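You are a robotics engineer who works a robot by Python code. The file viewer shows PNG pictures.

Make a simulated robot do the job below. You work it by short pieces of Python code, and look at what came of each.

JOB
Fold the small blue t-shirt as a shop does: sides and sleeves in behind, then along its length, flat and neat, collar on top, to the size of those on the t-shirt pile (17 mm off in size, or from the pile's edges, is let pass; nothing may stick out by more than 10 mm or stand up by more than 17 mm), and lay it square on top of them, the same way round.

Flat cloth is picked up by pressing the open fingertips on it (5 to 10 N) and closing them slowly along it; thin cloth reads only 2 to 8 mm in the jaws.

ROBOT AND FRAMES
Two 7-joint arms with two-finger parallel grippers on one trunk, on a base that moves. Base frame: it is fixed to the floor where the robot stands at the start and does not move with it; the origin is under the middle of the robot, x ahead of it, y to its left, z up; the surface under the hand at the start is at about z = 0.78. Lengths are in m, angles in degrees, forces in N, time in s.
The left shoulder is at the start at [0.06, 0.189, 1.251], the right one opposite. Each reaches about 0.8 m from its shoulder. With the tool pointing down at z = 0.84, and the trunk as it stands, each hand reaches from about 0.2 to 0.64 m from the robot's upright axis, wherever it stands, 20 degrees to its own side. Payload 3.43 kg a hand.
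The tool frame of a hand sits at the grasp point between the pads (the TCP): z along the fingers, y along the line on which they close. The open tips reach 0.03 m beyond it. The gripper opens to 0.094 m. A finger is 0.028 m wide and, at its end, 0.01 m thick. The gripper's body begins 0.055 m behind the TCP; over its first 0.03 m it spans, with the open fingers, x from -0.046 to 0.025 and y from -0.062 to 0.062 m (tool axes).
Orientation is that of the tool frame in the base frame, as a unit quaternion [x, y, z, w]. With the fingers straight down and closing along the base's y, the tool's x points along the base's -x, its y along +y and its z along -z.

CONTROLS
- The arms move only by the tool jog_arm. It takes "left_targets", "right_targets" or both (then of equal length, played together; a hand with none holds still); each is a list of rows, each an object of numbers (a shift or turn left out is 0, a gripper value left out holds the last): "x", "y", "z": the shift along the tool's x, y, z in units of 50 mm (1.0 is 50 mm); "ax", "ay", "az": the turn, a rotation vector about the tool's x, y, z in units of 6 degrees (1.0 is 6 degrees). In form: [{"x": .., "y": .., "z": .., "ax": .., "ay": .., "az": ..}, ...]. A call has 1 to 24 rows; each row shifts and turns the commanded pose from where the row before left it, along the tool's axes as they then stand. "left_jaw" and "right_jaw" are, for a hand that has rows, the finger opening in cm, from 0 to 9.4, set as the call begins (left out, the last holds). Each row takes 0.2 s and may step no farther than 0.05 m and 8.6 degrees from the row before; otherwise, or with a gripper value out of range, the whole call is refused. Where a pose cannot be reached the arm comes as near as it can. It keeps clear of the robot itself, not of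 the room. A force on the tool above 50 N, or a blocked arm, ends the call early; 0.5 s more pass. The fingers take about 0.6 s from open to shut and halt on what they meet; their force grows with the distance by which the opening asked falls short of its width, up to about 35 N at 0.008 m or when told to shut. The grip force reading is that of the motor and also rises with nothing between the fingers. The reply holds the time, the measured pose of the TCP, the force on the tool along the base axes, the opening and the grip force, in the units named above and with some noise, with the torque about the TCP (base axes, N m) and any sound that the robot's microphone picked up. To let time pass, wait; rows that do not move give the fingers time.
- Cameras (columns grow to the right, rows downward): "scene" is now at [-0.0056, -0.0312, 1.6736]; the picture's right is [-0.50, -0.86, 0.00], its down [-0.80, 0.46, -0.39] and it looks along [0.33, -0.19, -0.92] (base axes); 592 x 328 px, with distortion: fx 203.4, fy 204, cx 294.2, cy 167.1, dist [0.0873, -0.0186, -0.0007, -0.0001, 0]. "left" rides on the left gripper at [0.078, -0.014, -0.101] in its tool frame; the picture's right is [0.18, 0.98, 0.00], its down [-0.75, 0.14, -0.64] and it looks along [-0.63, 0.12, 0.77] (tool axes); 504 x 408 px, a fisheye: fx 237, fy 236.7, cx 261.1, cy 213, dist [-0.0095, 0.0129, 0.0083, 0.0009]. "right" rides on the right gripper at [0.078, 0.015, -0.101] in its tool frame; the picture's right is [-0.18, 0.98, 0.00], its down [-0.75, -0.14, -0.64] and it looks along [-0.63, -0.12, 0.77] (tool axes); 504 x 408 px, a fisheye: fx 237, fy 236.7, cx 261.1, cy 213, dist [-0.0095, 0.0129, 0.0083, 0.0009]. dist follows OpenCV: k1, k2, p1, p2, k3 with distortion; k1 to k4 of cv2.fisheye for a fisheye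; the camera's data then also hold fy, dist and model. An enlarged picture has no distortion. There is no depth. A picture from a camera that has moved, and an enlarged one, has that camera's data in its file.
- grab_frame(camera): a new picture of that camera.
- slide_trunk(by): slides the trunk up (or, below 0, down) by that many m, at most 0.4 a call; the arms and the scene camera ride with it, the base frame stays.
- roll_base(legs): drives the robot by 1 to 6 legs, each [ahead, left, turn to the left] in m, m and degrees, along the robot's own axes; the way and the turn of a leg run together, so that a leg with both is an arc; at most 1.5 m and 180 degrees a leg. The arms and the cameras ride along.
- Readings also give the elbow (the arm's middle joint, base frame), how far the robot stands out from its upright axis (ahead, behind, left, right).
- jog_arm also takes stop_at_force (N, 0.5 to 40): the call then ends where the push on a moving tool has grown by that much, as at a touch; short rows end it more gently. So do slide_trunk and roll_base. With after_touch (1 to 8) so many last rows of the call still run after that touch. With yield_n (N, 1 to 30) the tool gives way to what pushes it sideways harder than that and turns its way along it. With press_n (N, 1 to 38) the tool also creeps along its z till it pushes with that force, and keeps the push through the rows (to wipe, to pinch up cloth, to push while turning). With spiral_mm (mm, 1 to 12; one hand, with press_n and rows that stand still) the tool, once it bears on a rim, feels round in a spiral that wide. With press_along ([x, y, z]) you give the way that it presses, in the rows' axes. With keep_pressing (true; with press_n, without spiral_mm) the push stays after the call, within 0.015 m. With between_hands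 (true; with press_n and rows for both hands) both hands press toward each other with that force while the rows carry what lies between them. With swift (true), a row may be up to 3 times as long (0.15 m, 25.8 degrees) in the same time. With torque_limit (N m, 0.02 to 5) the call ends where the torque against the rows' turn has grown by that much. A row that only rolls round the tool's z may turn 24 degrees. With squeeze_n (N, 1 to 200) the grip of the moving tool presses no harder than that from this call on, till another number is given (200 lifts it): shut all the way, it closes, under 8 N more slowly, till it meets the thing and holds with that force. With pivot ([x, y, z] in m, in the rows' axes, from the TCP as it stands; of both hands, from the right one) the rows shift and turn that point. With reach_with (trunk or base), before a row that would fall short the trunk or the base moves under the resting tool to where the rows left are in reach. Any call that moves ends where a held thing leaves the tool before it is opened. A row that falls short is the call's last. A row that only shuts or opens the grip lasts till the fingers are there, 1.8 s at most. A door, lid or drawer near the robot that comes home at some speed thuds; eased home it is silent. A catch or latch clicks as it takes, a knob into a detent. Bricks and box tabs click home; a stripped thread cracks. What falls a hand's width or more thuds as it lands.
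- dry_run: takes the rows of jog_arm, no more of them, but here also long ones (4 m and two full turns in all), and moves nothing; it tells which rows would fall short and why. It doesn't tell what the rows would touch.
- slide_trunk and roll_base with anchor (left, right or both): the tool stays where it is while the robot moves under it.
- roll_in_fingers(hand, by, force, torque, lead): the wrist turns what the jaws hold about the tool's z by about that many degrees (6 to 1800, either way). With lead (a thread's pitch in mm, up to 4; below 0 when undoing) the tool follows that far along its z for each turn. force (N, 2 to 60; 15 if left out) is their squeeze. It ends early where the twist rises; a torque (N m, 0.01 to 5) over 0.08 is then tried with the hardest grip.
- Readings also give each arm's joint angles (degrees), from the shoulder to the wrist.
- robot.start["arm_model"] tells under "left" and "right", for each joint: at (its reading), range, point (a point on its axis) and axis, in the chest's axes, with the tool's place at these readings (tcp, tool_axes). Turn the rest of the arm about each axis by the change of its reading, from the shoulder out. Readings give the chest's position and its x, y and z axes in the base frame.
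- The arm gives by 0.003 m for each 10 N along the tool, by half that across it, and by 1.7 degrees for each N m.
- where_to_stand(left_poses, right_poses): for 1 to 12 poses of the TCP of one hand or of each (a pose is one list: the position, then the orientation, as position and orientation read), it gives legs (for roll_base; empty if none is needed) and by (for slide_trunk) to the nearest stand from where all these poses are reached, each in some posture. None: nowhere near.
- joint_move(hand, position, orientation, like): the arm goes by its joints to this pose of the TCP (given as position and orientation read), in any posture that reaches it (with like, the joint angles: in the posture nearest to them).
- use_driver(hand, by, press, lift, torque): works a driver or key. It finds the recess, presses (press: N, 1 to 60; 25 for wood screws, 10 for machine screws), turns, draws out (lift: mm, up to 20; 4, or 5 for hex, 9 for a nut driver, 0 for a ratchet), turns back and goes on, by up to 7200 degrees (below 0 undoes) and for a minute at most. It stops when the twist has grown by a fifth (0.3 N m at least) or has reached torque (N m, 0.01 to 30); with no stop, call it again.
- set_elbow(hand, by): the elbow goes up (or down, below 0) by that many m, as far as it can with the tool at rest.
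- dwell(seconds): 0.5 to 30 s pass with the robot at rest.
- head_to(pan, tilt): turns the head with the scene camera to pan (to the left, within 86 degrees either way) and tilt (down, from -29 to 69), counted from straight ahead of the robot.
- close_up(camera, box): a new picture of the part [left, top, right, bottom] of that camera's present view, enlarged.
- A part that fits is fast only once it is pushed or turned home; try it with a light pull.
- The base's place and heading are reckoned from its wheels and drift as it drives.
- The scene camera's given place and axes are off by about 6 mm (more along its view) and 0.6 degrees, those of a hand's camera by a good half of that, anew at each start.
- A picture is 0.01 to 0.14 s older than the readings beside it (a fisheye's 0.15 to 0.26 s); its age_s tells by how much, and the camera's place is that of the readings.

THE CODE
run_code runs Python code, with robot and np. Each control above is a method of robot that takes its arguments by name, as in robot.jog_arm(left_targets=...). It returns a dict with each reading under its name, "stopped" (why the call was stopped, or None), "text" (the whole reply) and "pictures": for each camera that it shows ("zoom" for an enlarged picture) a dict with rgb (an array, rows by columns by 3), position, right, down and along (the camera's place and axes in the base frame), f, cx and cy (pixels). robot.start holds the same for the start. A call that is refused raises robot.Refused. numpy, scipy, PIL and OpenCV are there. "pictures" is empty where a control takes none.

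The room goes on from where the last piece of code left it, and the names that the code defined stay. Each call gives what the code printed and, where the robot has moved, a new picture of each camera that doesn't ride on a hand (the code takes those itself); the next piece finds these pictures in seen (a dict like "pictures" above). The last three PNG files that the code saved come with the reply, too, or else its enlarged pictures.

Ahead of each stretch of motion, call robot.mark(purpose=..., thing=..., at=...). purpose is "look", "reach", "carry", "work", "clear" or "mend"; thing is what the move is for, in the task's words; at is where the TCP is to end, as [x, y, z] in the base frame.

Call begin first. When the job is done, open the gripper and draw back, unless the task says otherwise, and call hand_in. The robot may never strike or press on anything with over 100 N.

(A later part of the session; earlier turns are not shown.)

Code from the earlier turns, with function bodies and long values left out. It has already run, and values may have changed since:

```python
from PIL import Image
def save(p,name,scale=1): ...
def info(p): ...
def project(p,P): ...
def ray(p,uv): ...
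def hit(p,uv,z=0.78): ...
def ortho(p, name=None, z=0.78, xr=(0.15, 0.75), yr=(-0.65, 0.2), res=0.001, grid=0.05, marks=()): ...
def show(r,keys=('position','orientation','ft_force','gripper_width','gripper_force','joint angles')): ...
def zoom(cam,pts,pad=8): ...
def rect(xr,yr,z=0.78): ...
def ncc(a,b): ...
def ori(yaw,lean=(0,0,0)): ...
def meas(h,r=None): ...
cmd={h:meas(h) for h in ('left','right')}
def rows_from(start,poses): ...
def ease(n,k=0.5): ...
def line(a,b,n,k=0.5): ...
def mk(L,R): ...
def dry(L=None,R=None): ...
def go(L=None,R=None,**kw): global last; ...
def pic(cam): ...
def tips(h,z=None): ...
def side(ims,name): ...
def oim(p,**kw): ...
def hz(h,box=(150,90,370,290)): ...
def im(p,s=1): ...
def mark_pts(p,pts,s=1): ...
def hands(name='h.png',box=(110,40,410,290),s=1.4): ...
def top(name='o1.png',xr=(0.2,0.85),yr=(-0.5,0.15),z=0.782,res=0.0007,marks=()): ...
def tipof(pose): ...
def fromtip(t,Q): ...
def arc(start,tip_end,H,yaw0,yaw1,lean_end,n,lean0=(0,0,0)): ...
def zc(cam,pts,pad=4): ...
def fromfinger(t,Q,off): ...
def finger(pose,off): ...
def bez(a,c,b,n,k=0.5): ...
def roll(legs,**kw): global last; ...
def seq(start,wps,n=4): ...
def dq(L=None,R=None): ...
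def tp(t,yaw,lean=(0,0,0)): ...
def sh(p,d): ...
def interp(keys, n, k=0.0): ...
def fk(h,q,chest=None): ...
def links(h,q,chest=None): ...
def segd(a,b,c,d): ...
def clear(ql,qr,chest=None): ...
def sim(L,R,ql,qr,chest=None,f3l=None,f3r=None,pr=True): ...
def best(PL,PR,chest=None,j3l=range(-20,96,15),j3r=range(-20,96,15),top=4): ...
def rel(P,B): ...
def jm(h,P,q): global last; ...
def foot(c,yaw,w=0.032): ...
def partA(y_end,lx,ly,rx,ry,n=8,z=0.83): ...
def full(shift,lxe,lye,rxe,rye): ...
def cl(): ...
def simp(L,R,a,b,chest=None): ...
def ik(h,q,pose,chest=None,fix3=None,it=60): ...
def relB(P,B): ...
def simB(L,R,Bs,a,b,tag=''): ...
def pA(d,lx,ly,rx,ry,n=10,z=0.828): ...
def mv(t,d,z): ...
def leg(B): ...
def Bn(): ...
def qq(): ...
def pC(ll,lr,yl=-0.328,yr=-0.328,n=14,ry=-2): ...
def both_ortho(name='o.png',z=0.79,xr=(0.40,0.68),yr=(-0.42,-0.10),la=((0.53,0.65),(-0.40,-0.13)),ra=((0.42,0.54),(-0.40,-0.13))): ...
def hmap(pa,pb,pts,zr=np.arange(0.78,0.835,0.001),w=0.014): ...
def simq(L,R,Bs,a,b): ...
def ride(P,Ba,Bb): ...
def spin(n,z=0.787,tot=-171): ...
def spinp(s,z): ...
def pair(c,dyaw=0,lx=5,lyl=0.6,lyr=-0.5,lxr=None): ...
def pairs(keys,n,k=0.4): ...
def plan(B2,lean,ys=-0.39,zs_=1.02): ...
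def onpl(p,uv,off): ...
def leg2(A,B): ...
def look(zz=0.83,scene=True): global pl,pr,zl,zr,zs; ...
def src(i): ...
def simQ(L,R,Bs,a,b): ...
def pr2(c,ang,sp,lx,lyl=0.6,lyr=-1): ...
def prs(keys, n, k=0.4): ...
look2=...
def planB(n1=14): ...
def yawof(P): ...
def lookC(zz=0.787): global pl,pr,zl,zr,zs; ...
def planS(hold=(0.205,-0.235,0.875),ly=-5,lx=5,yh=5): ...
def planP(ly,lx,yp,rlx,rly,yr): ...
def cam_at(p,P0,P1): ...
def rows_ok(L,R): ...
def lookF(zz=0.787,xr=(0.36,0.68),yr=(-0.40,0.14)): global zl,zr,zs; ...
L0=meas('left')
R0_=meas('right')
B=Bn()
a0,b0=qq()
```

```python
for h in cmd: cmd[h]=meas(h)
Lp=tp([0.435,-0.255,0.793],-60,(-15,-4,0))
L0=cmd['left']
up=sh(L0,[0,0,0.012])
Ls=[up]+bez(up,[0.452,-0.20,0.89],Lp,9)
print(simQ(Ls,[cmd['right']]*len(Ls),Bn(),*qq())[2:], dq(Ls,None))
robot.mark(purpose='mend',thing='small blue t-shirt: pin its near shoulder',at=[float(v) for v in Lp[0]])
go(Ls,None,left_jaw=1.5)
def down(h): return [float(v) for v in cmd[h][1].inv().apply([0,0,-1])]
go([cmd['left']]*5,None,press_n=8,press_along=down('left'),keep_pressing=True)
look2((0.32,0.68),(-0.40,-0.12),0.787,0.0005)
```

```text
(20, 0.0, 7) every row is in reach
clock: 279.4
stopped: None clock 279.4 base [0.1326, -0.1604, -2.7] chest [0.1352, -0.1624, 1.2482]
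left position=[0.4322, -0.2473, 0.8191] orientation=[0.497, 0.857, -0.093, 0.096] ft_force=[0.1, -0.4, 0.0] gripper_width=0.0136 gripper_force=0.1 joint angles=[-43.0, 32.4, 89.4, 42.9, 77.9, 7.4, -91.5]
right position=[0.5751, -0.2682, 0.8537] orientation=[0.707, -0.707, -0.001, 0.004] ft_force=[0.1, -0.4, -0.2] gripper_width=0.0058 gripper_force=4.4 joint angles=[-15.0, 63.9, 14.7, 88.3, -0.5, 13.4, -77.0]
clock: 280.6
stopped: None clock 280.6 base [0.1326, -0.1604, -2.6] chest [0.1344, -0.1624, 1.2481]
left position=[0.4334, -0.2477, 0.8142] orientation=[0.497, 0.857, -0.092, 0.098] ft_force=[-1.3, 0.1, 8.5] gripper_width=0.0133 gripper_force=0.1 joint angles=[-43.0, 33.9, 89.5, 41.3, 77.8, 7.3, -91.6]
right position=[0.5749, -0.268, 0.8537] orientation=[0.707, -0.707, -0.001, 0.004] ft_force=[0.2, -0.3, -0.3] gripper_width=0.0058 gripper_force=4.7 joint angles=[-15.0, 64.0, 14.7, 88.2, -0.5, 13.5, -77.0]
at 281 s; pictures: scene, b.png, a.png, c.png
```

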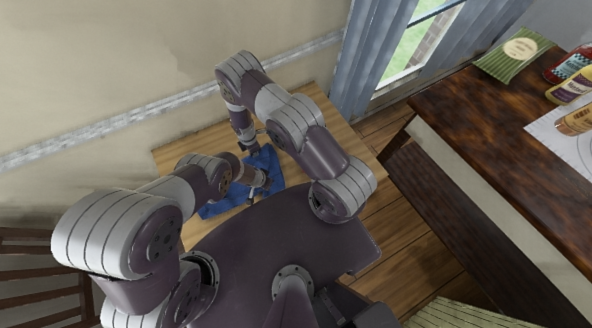

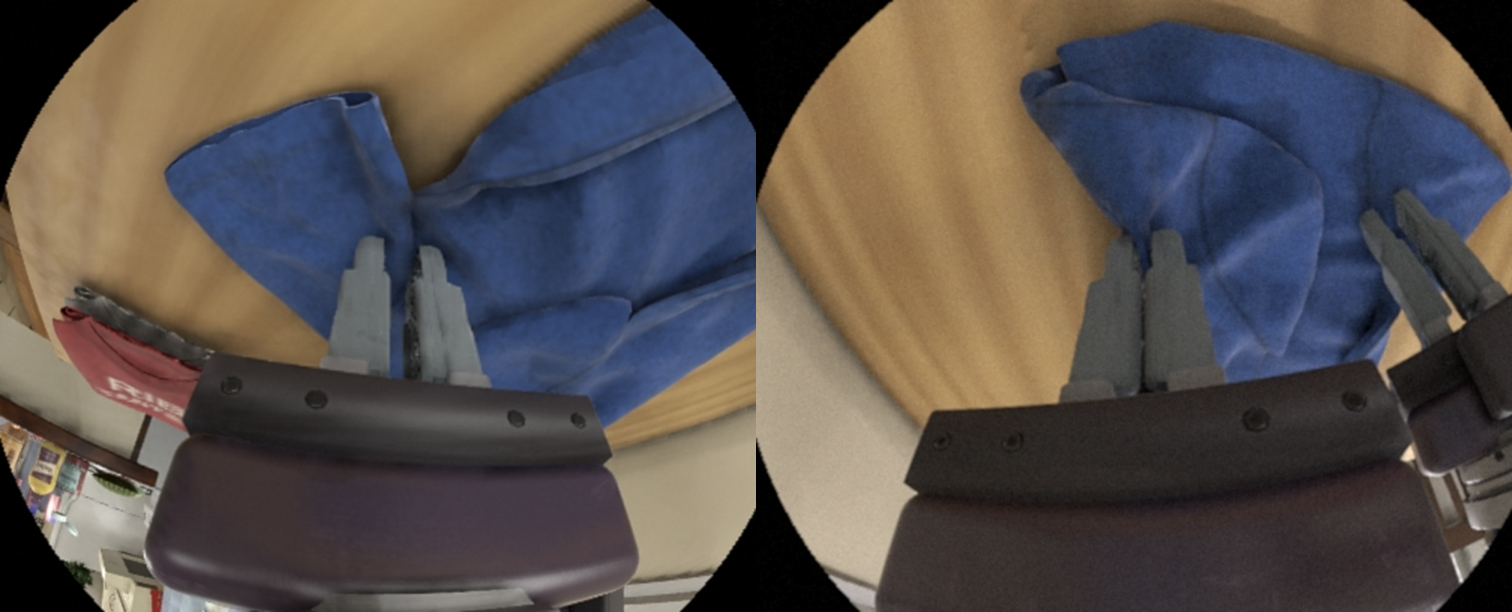

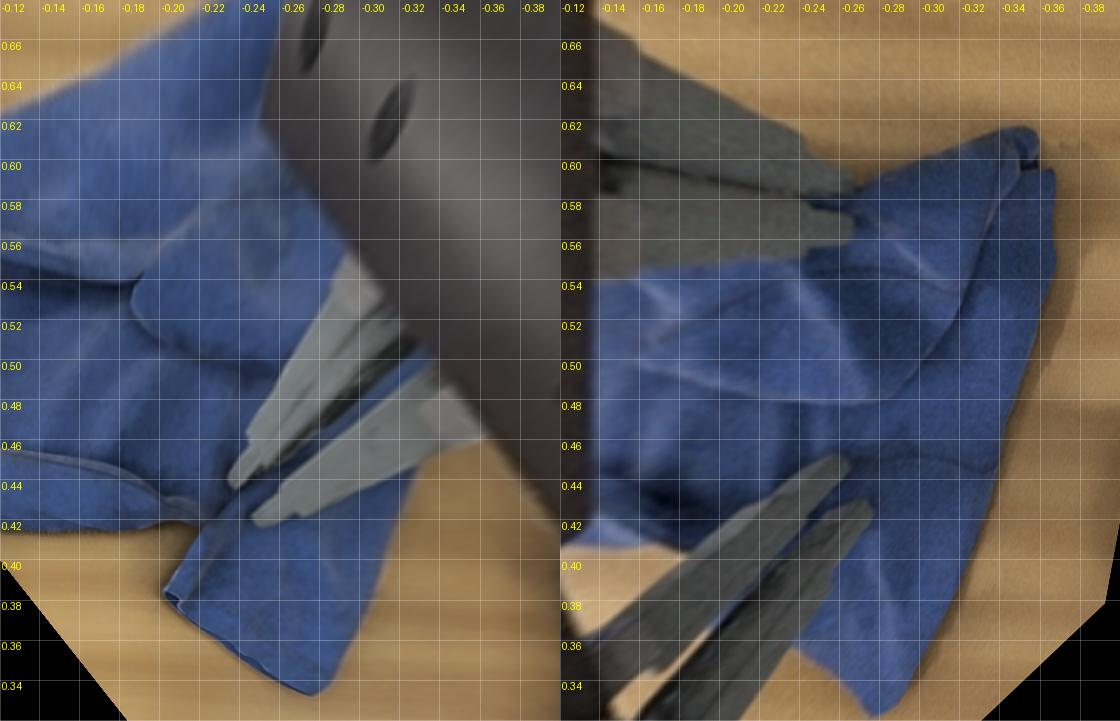

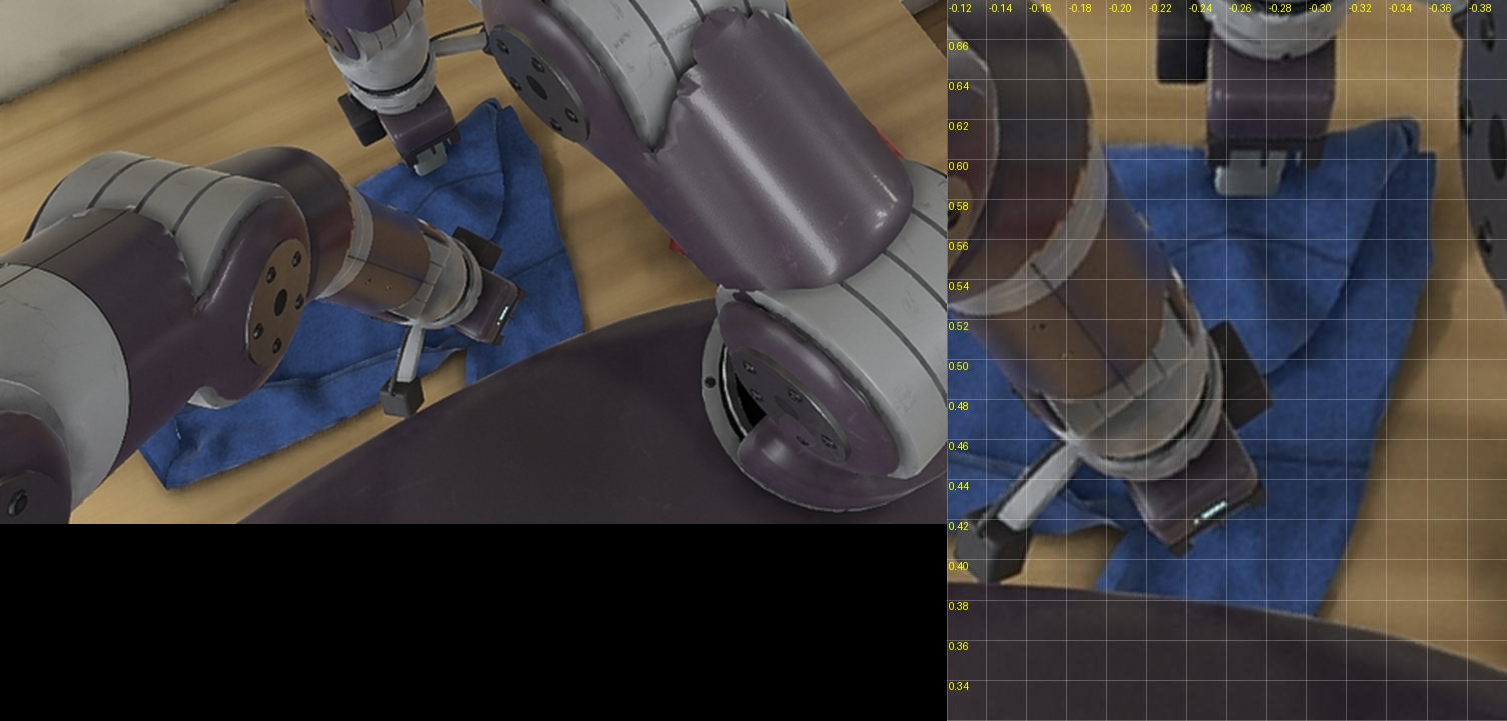

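```python
cmd['right']=meas('right')
R1=sh(cmd['right'],[0.042,0.005,0.0])
Rs=line(cmd['right'],R1,10,0.2)
print(dq(None,Rs))
robot.mark(purpose='mend',thing='small blue t-shirt: draw the far side fold out',at=[float(v) for v in R1[0]])
go(None,Rs,squeeze_n=2,stop_at_force=7)
look2((0.36,0.72),(-0.40,-0.12),0.787,0.0005)
```

```text
every row is in reach
clock: 283.3
stopped: None clock 283.3 base [0.1326, -0.1604, -2.6] chest [0.1349, -0.1626, 1.248]
left position=[0.434, -0.2483, 0.8143] orientation=[0.497, 0.857, -0.092, 0.099] ft_force=[0.6, -0.3, 8.0] gripper_width=0.0136 gripper_force=0.4 joint angles=[-43.0, 33.8, 89.7, 41.1, 77.9, 7.2, -91.6]
right position=[0.6171, -0.263, 0.8537] orientation=[-0.707, 0.707, 0.002, -0.002] ft_force=[0.5, -0.3, -0.3] gripper_width=0.0038 gripper_force=26.6 joint angles=[-14.4, 69.2, 10.6, 78.8, -0.1, 21.7, -78.1]
at 284 s; pictures: scene, b.png, a.png, c.png
```

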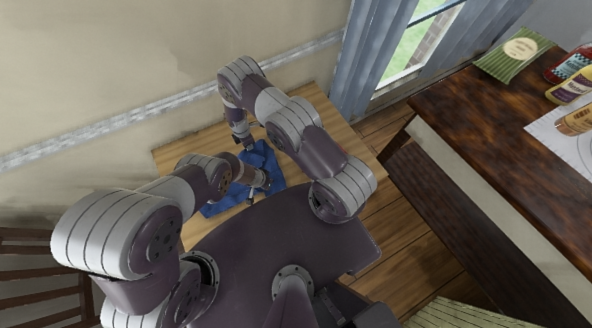

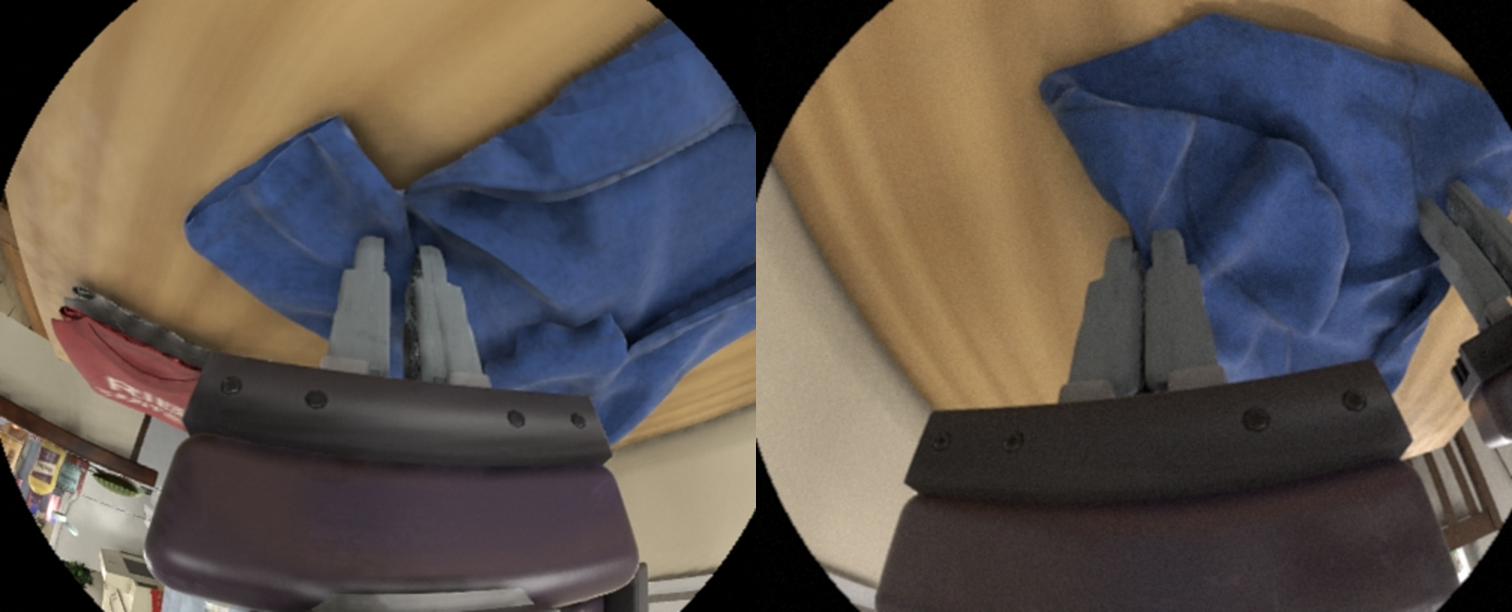

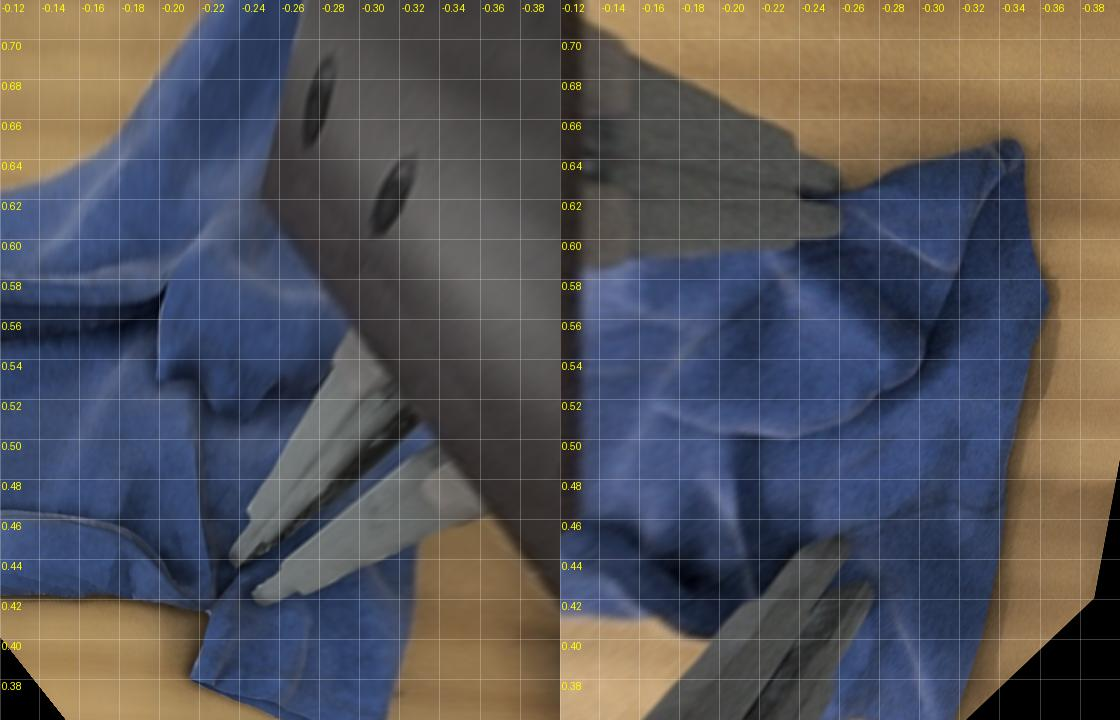

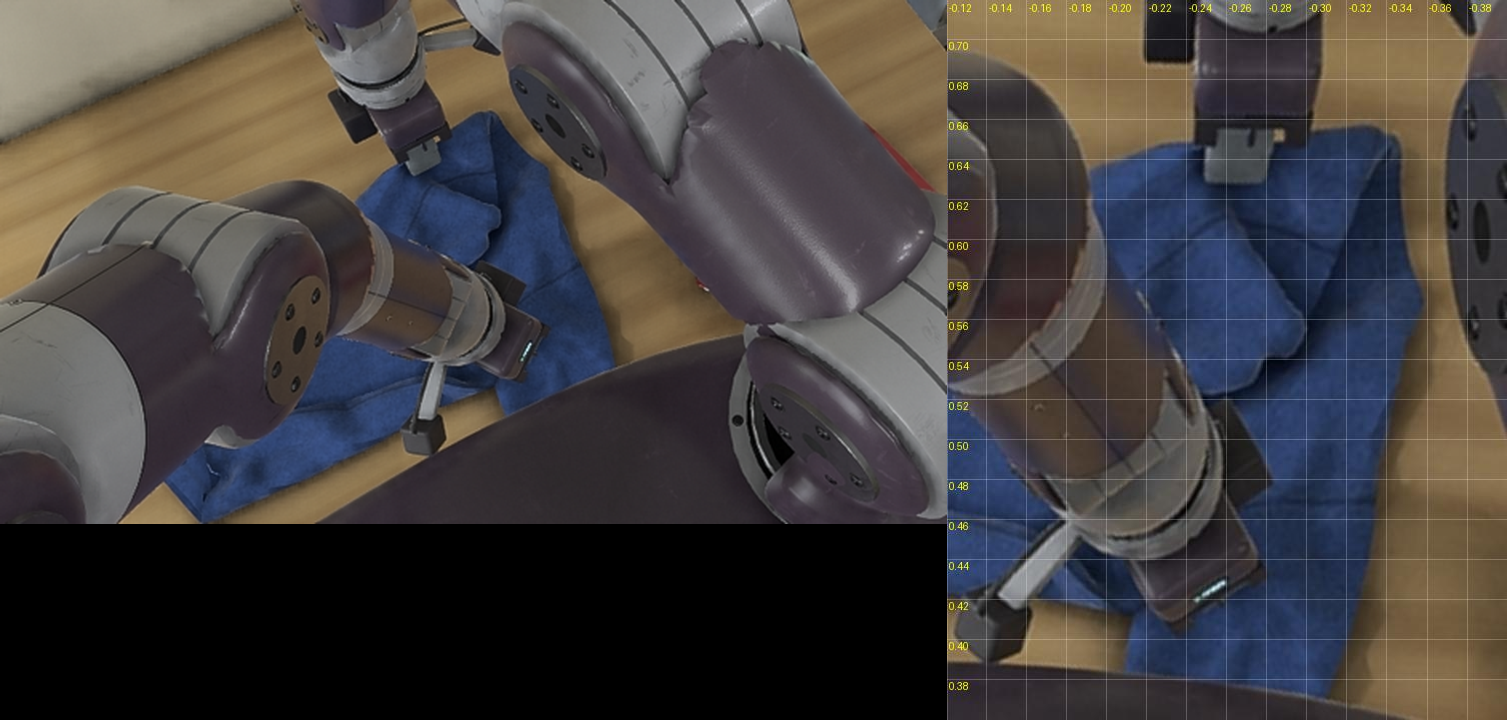

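```python
z1=robot.close_up(camera='right',box=[170,0,504,270])['pictures']['zoom']
Image.fromarray(np.clip(z1['rgb'].astype(float)*1.6,0,255).astype(np.uint8)).resize((1300,int(1300*z1['rgb'].shape[0]/z1['rgb'].shape[1]))).save('a.png')
z2=robot.close_up(camera='left',box=[250,0,504,300])['pictures']['zoom']
Image.fromarray(np.clip(z2['rgb'].astype(float)*1.4,0,255).astype(np.uint8)).resize((900,int(900*z2['rgb'].shape[0]/z2['rgb'].shape[1]))).save('b.png')
print(z1['position'],z2['position'])
```

```text
[ 0.6028 -0.3398  0.9546] [ 0.3762 -0.1651  0.8915]
at 284 s; pictures: a.png, b.png
```

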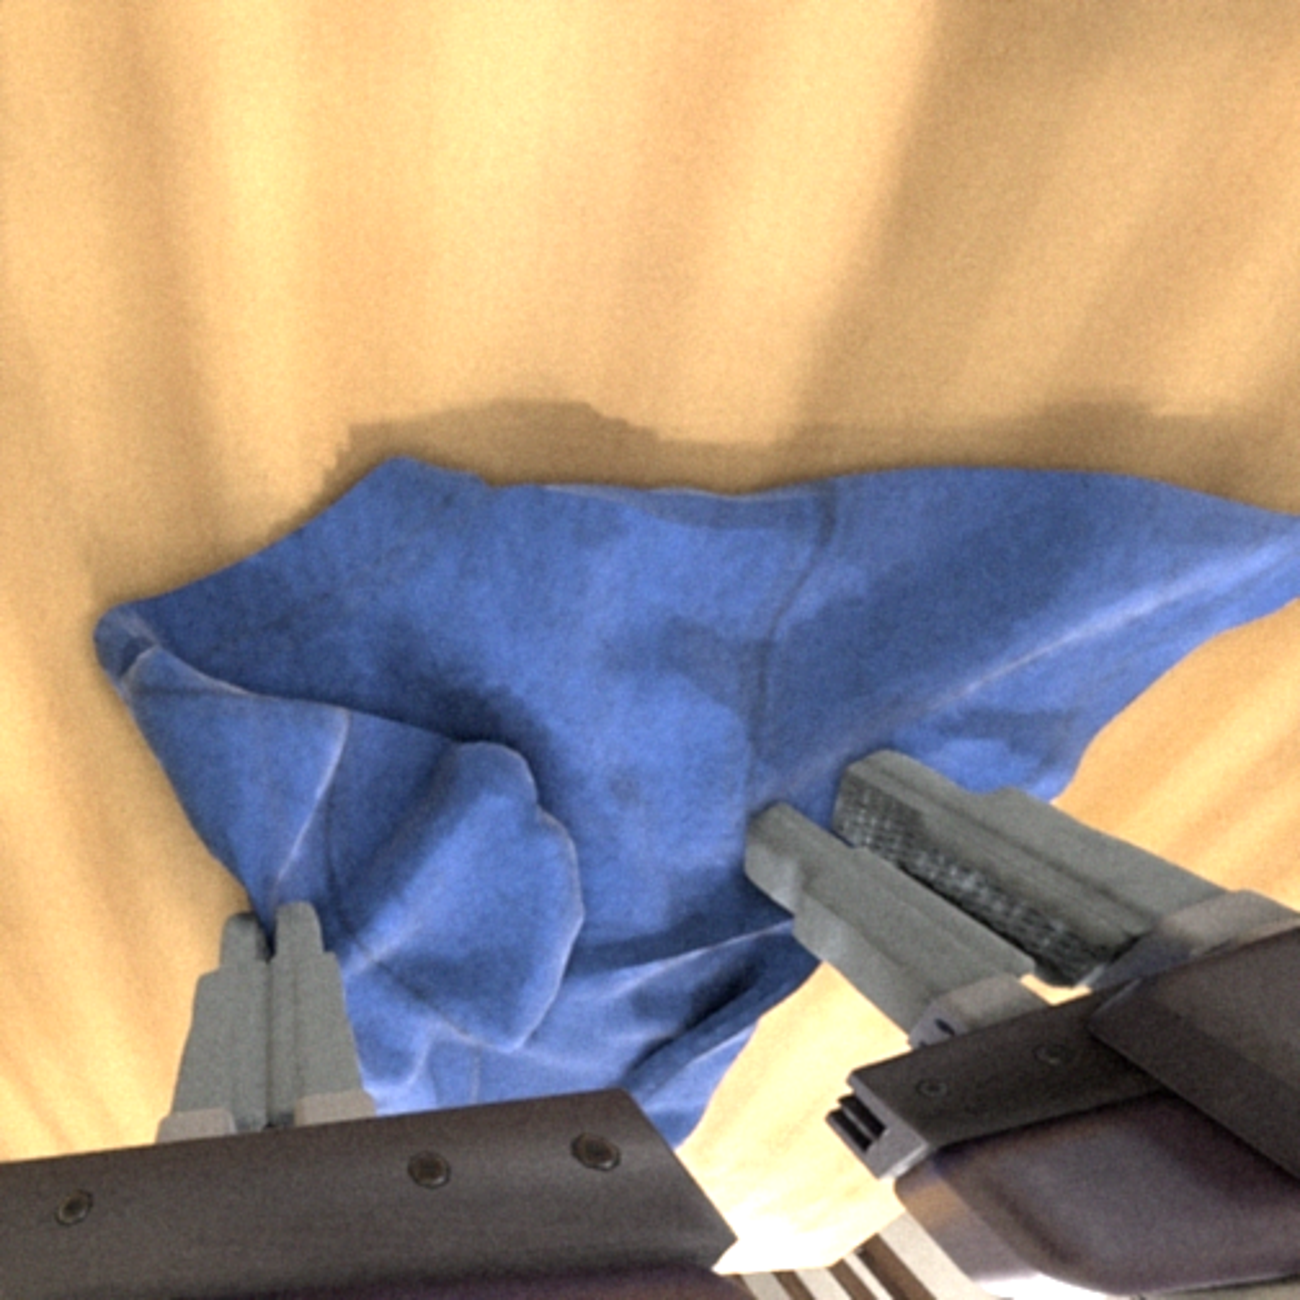

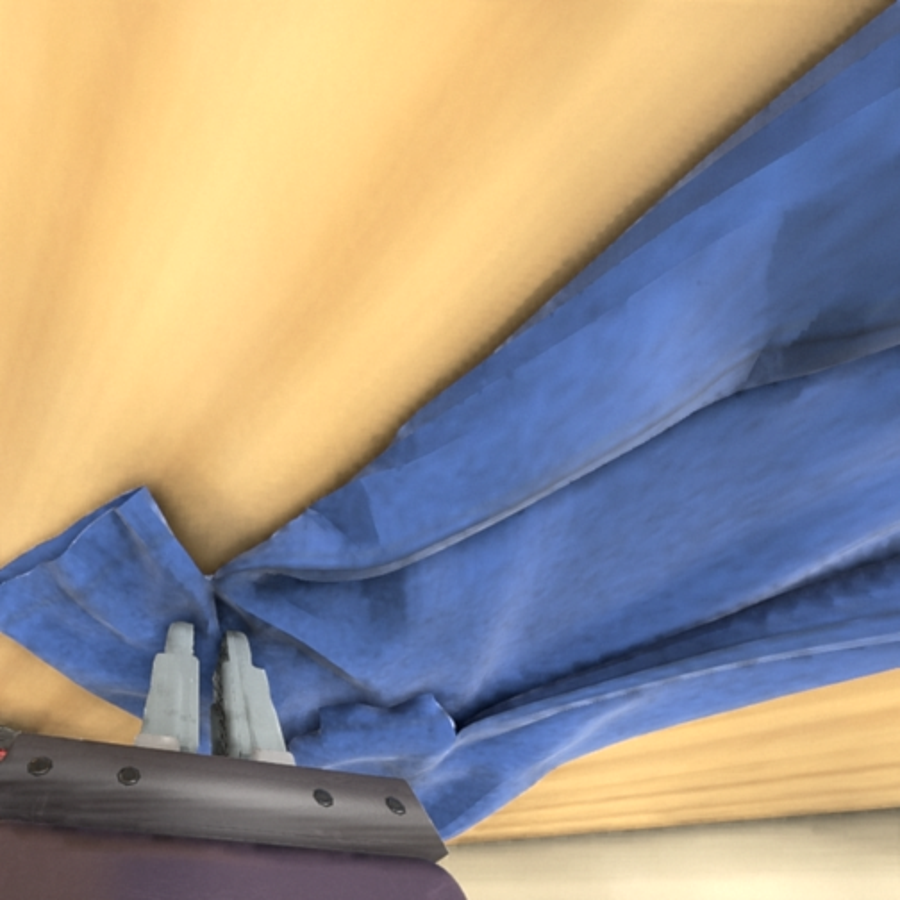

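```python
R1=sh(cmd['right'],[0.036,0.002,-0.018])
Rs=line(cmd['right'],R1,7,0.4)+[R1]*2
print(dq(None,Rs))
robot.mark(purpose='mend',thing='small blue t-shirt: draw the far side fold out',at=[float(v) for v in R1[0]])
go(None,Rs,stop_at_force=3)
look2((0.36,0.72),(-0.40,-0.12),0.787,0.0005)
```

```text
every row is in reach
clock: 285.8
stopped: None clock 285.8 base [0.1326, -0.1604, -2.7] chest [0.1349, -0.1624, 1.248]
left position=[0.434, -0.2482, 0.8143] orientation=[0.497, 0.857, -0.092, 0.099] ft_force=[0.7, -0.5, 7.6] gripper_width=0.0136 gripper_force=0.3 joint angles=[-43.0, 33.8, 89.7, 41.1, 77.9, 7.2, -91.6]
right position=[0.6528, -0.2607, 0.8357] orientation=[-0.707, 0.707, 0.002, -0.004] ft_force=[-0.7, -0.3, -0.4] gripper_width=0.0049 gripper_force=4.6 joint angles=[-13.8, 78.1, 6.4, 66.7, -0.1, 29.3, -78.6]
at 286 s; pictures: scene, b.png, a.png, c.png
```

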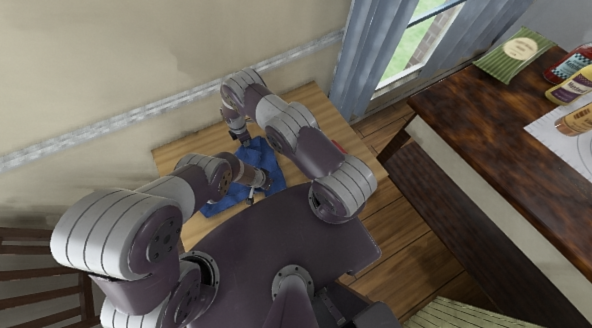

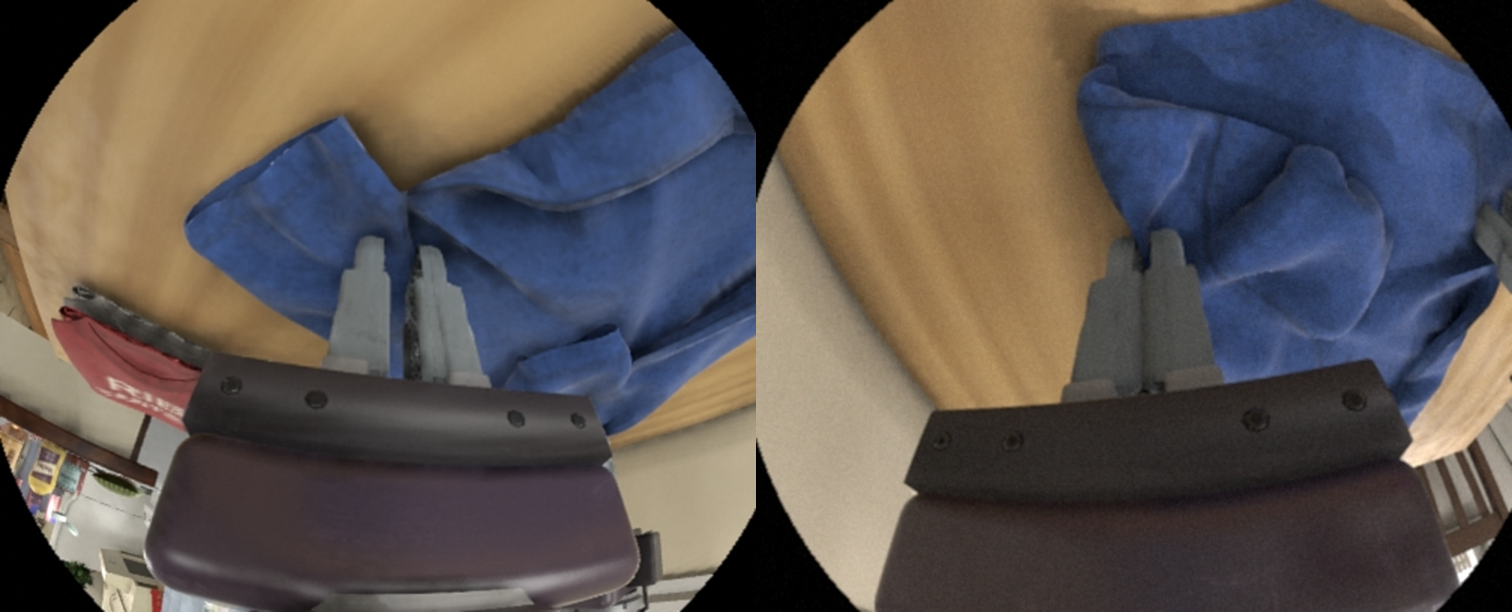

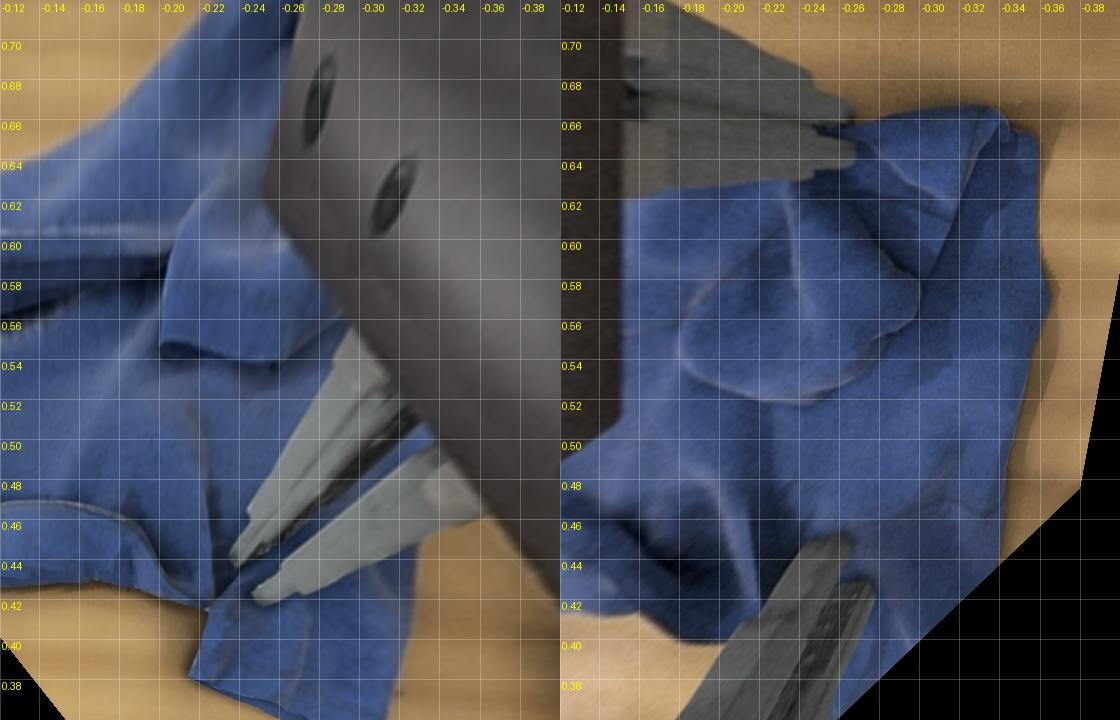

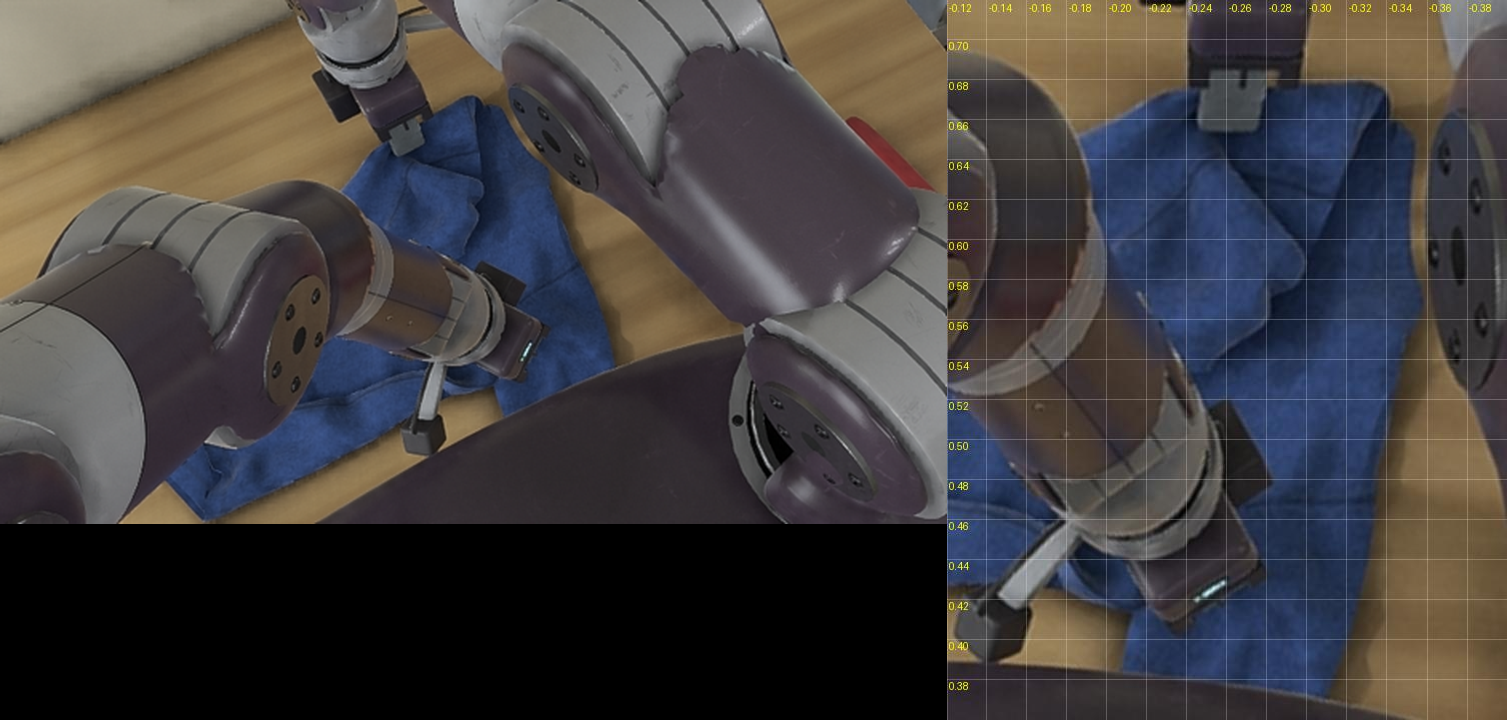

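```python
R1=tp([0.657,-0.259,0.788],106)
Rs=line(cmd['right'],R1,5,0.5)
print(dq(None,Rs))
robot.mark(purpose='mend',thing='small blue t-shirt: set the far side fold down',at=[float(v) for v in R1[0]])
go(None,Rs)
cmd['left']=meas('left')
up=sh(cmd['left'],[0,0.002,0.015])
L1=tp([0.50,0.02,0.875],-90)
Ls=[up]+bez(up,[0.44,-0.20,0.92],L1,11)
print(simQ(Ls,[cmd['right']]*len(Ls),Bn(),*qq())[2:], dq(Ls,None))
robot.mark(purpose='mend',thing='small blue t-shirt: its hem',at=[float(v) for v in L1[0]])
go(Ls,None,left_jaw=2.4)
lookF(0.787,(0.34,0.72),(-0.40,0.14))
```

```text
every row is in reach
clock: 287.1
stopped: None clock 287.1 base [0.1326, -0.1604, -2.7] chest [0.1349, -0.1625, 1.248]
left position=[0.434, -0.2482, 0.8143] orientation=[0.497, 0.857, -0.092, 0.099] ft_force=[0.8, -0.6, 7.1] gripper_width=0.0136 gripper_force=0.4 joint angles=[-43.0, 33.8, 89.7, 41.1, 77.9, 7.2, -91.6]
right position=[0.6571, -0.2589, 0.8185] orientation=[0.799, -0.602, 0.0, 0.0] ft_force=[-0.6, -0.4, 0.1] gripper_width=0.0049 gripper_force=4.5 joint angles=[-13.9, 81.7, 6.0, 62.8, 0.0, 29.3, -94.6]
(53, 0.0001, 5) every row is in reach
clock: 290.1
stopped: None clock 290.1 base [0.1326, -0.1604, -2.6] chest [0.1355, -0.1616, 1.2481]
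left position=[0.4987, 0.0224, 0.9011] orientation=[0.706, 0.708, -0.005, -0.003] ft_force=[-0.5, -0.8, 0.1] gripper_width=0.0235 gripper_force=0.0 joint angles=[2.3, 36.7, 40.5, 101.7, 8.2, 1.6, -97.9]
right position=[0.6569, -0.2584, 0.8187] orientation=[0.798, -0.602, 0.0, -0.001] ft_force=[-0.6, -0.2, 0.2] gripper_width=0.0046 gripper_force=4.2 joint angles=[-13.9, 81.5, 6.1, 63.2, -0.1, 29.0, -94.5]
at 290 s; pictures: scene, b.png, c.png, a.png
```

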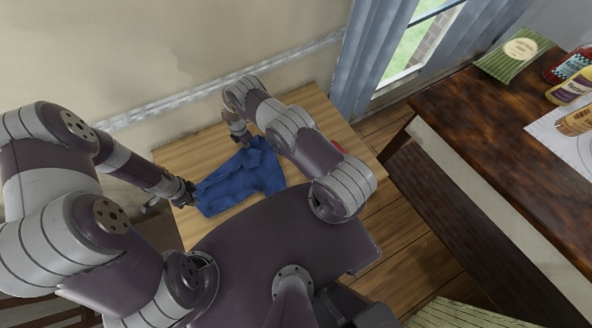

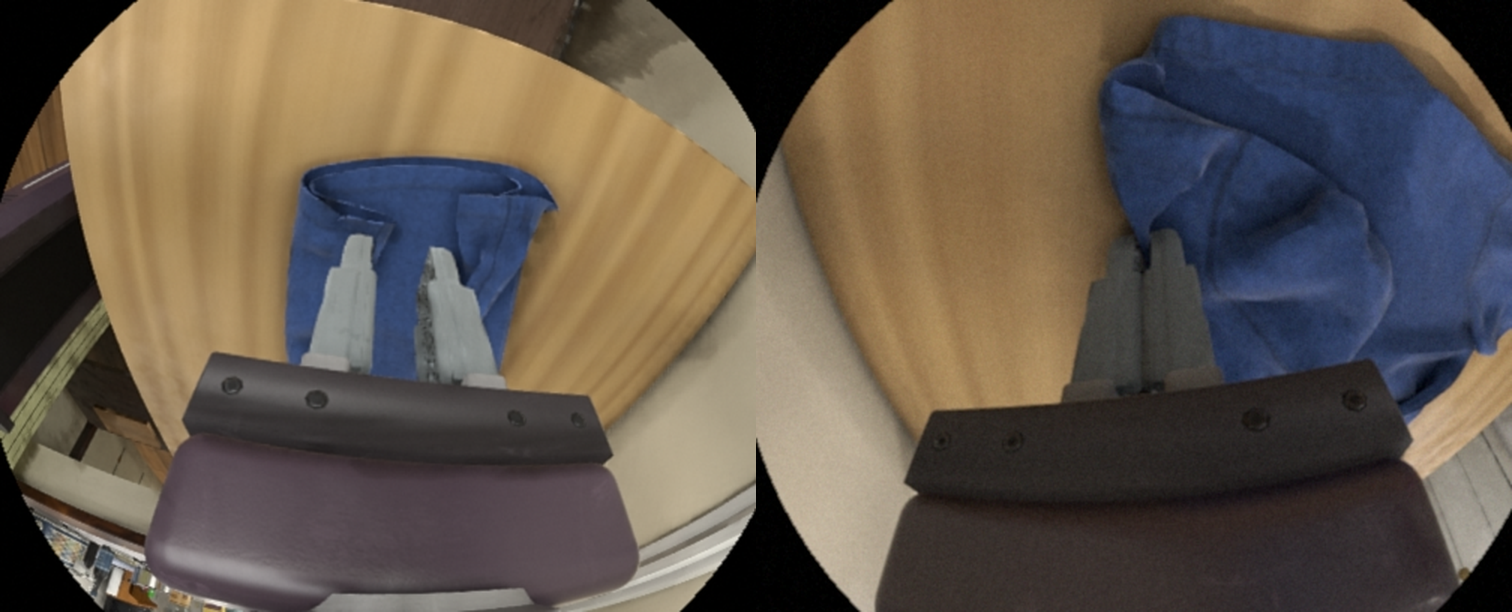

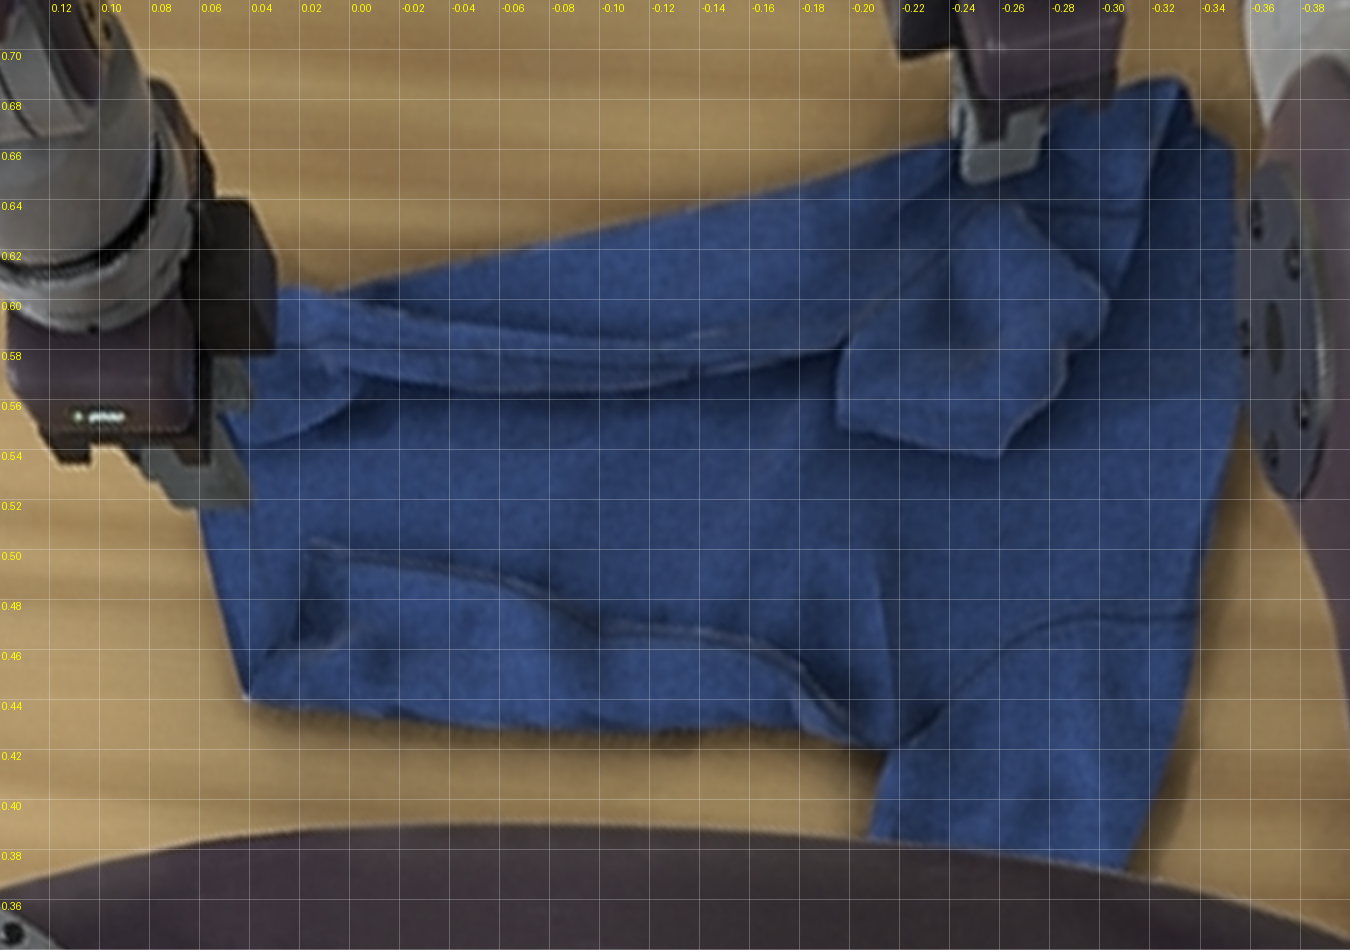

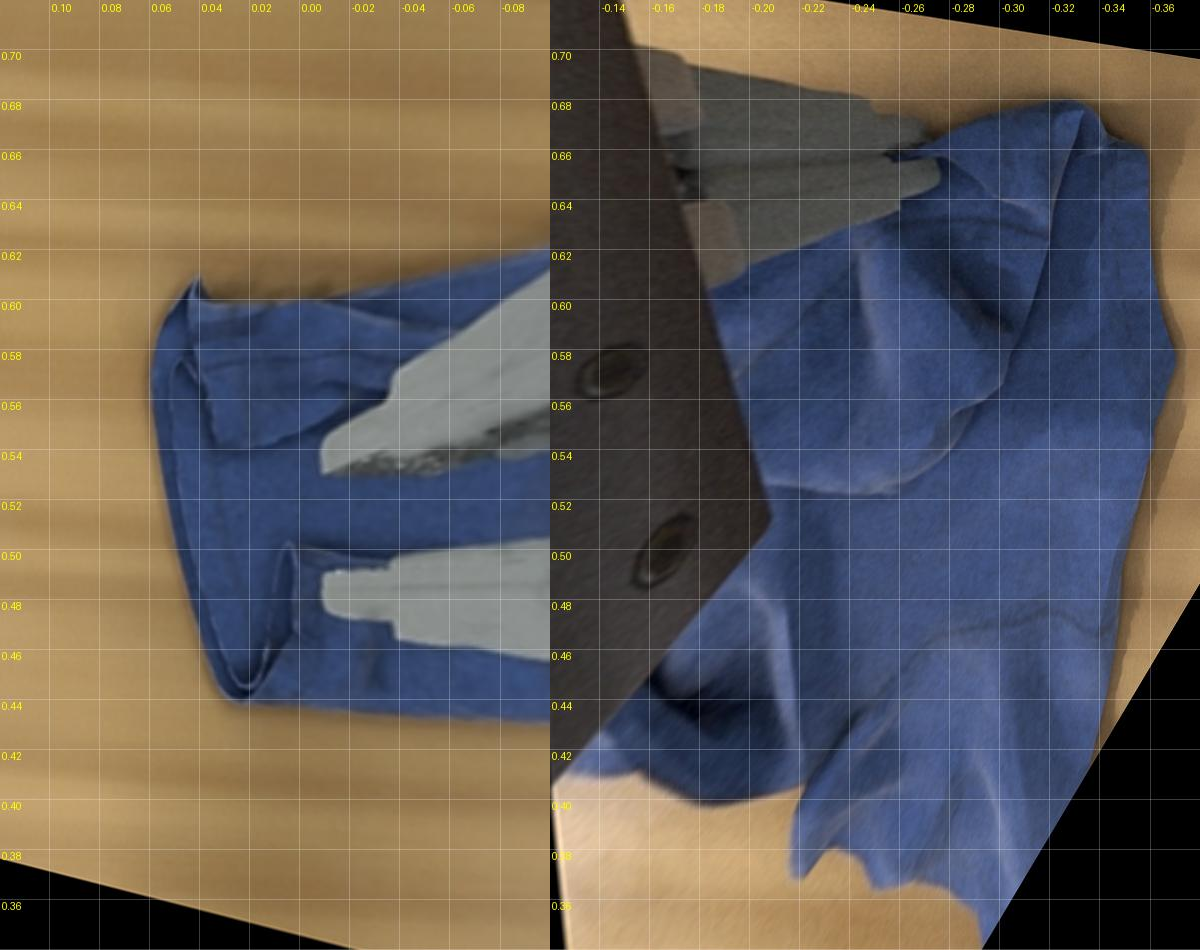

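```python
def sv(z,name,w=1300,g=1.5):
    Image.fromarray(np.clip(z['rgb'].astype(float)*g,0,255).astype(np.uint8)).resize((w,int(w*z['rgb'].shape[0]/z['rgb'].shape[1]))).save(name)
z1=robot.close_up(camera='left',box=[180,85,390,265])['pictures']['zoom']; sv(z1,'a.png',1200,1.7)
z2=zc('scene',rect((0.52,0.70),(-0.36,-0.14),0.79),pad=2); sv(z2,'b.png',1100,1.7)
z3=zc('scene',rect((0.50,0.66),(-0.16,0.07),0.79),pad=2); sv(z3,'c.png',1100,1.7)
```

```text
at 290 s; pictures: a.png, b.png, c.png
```

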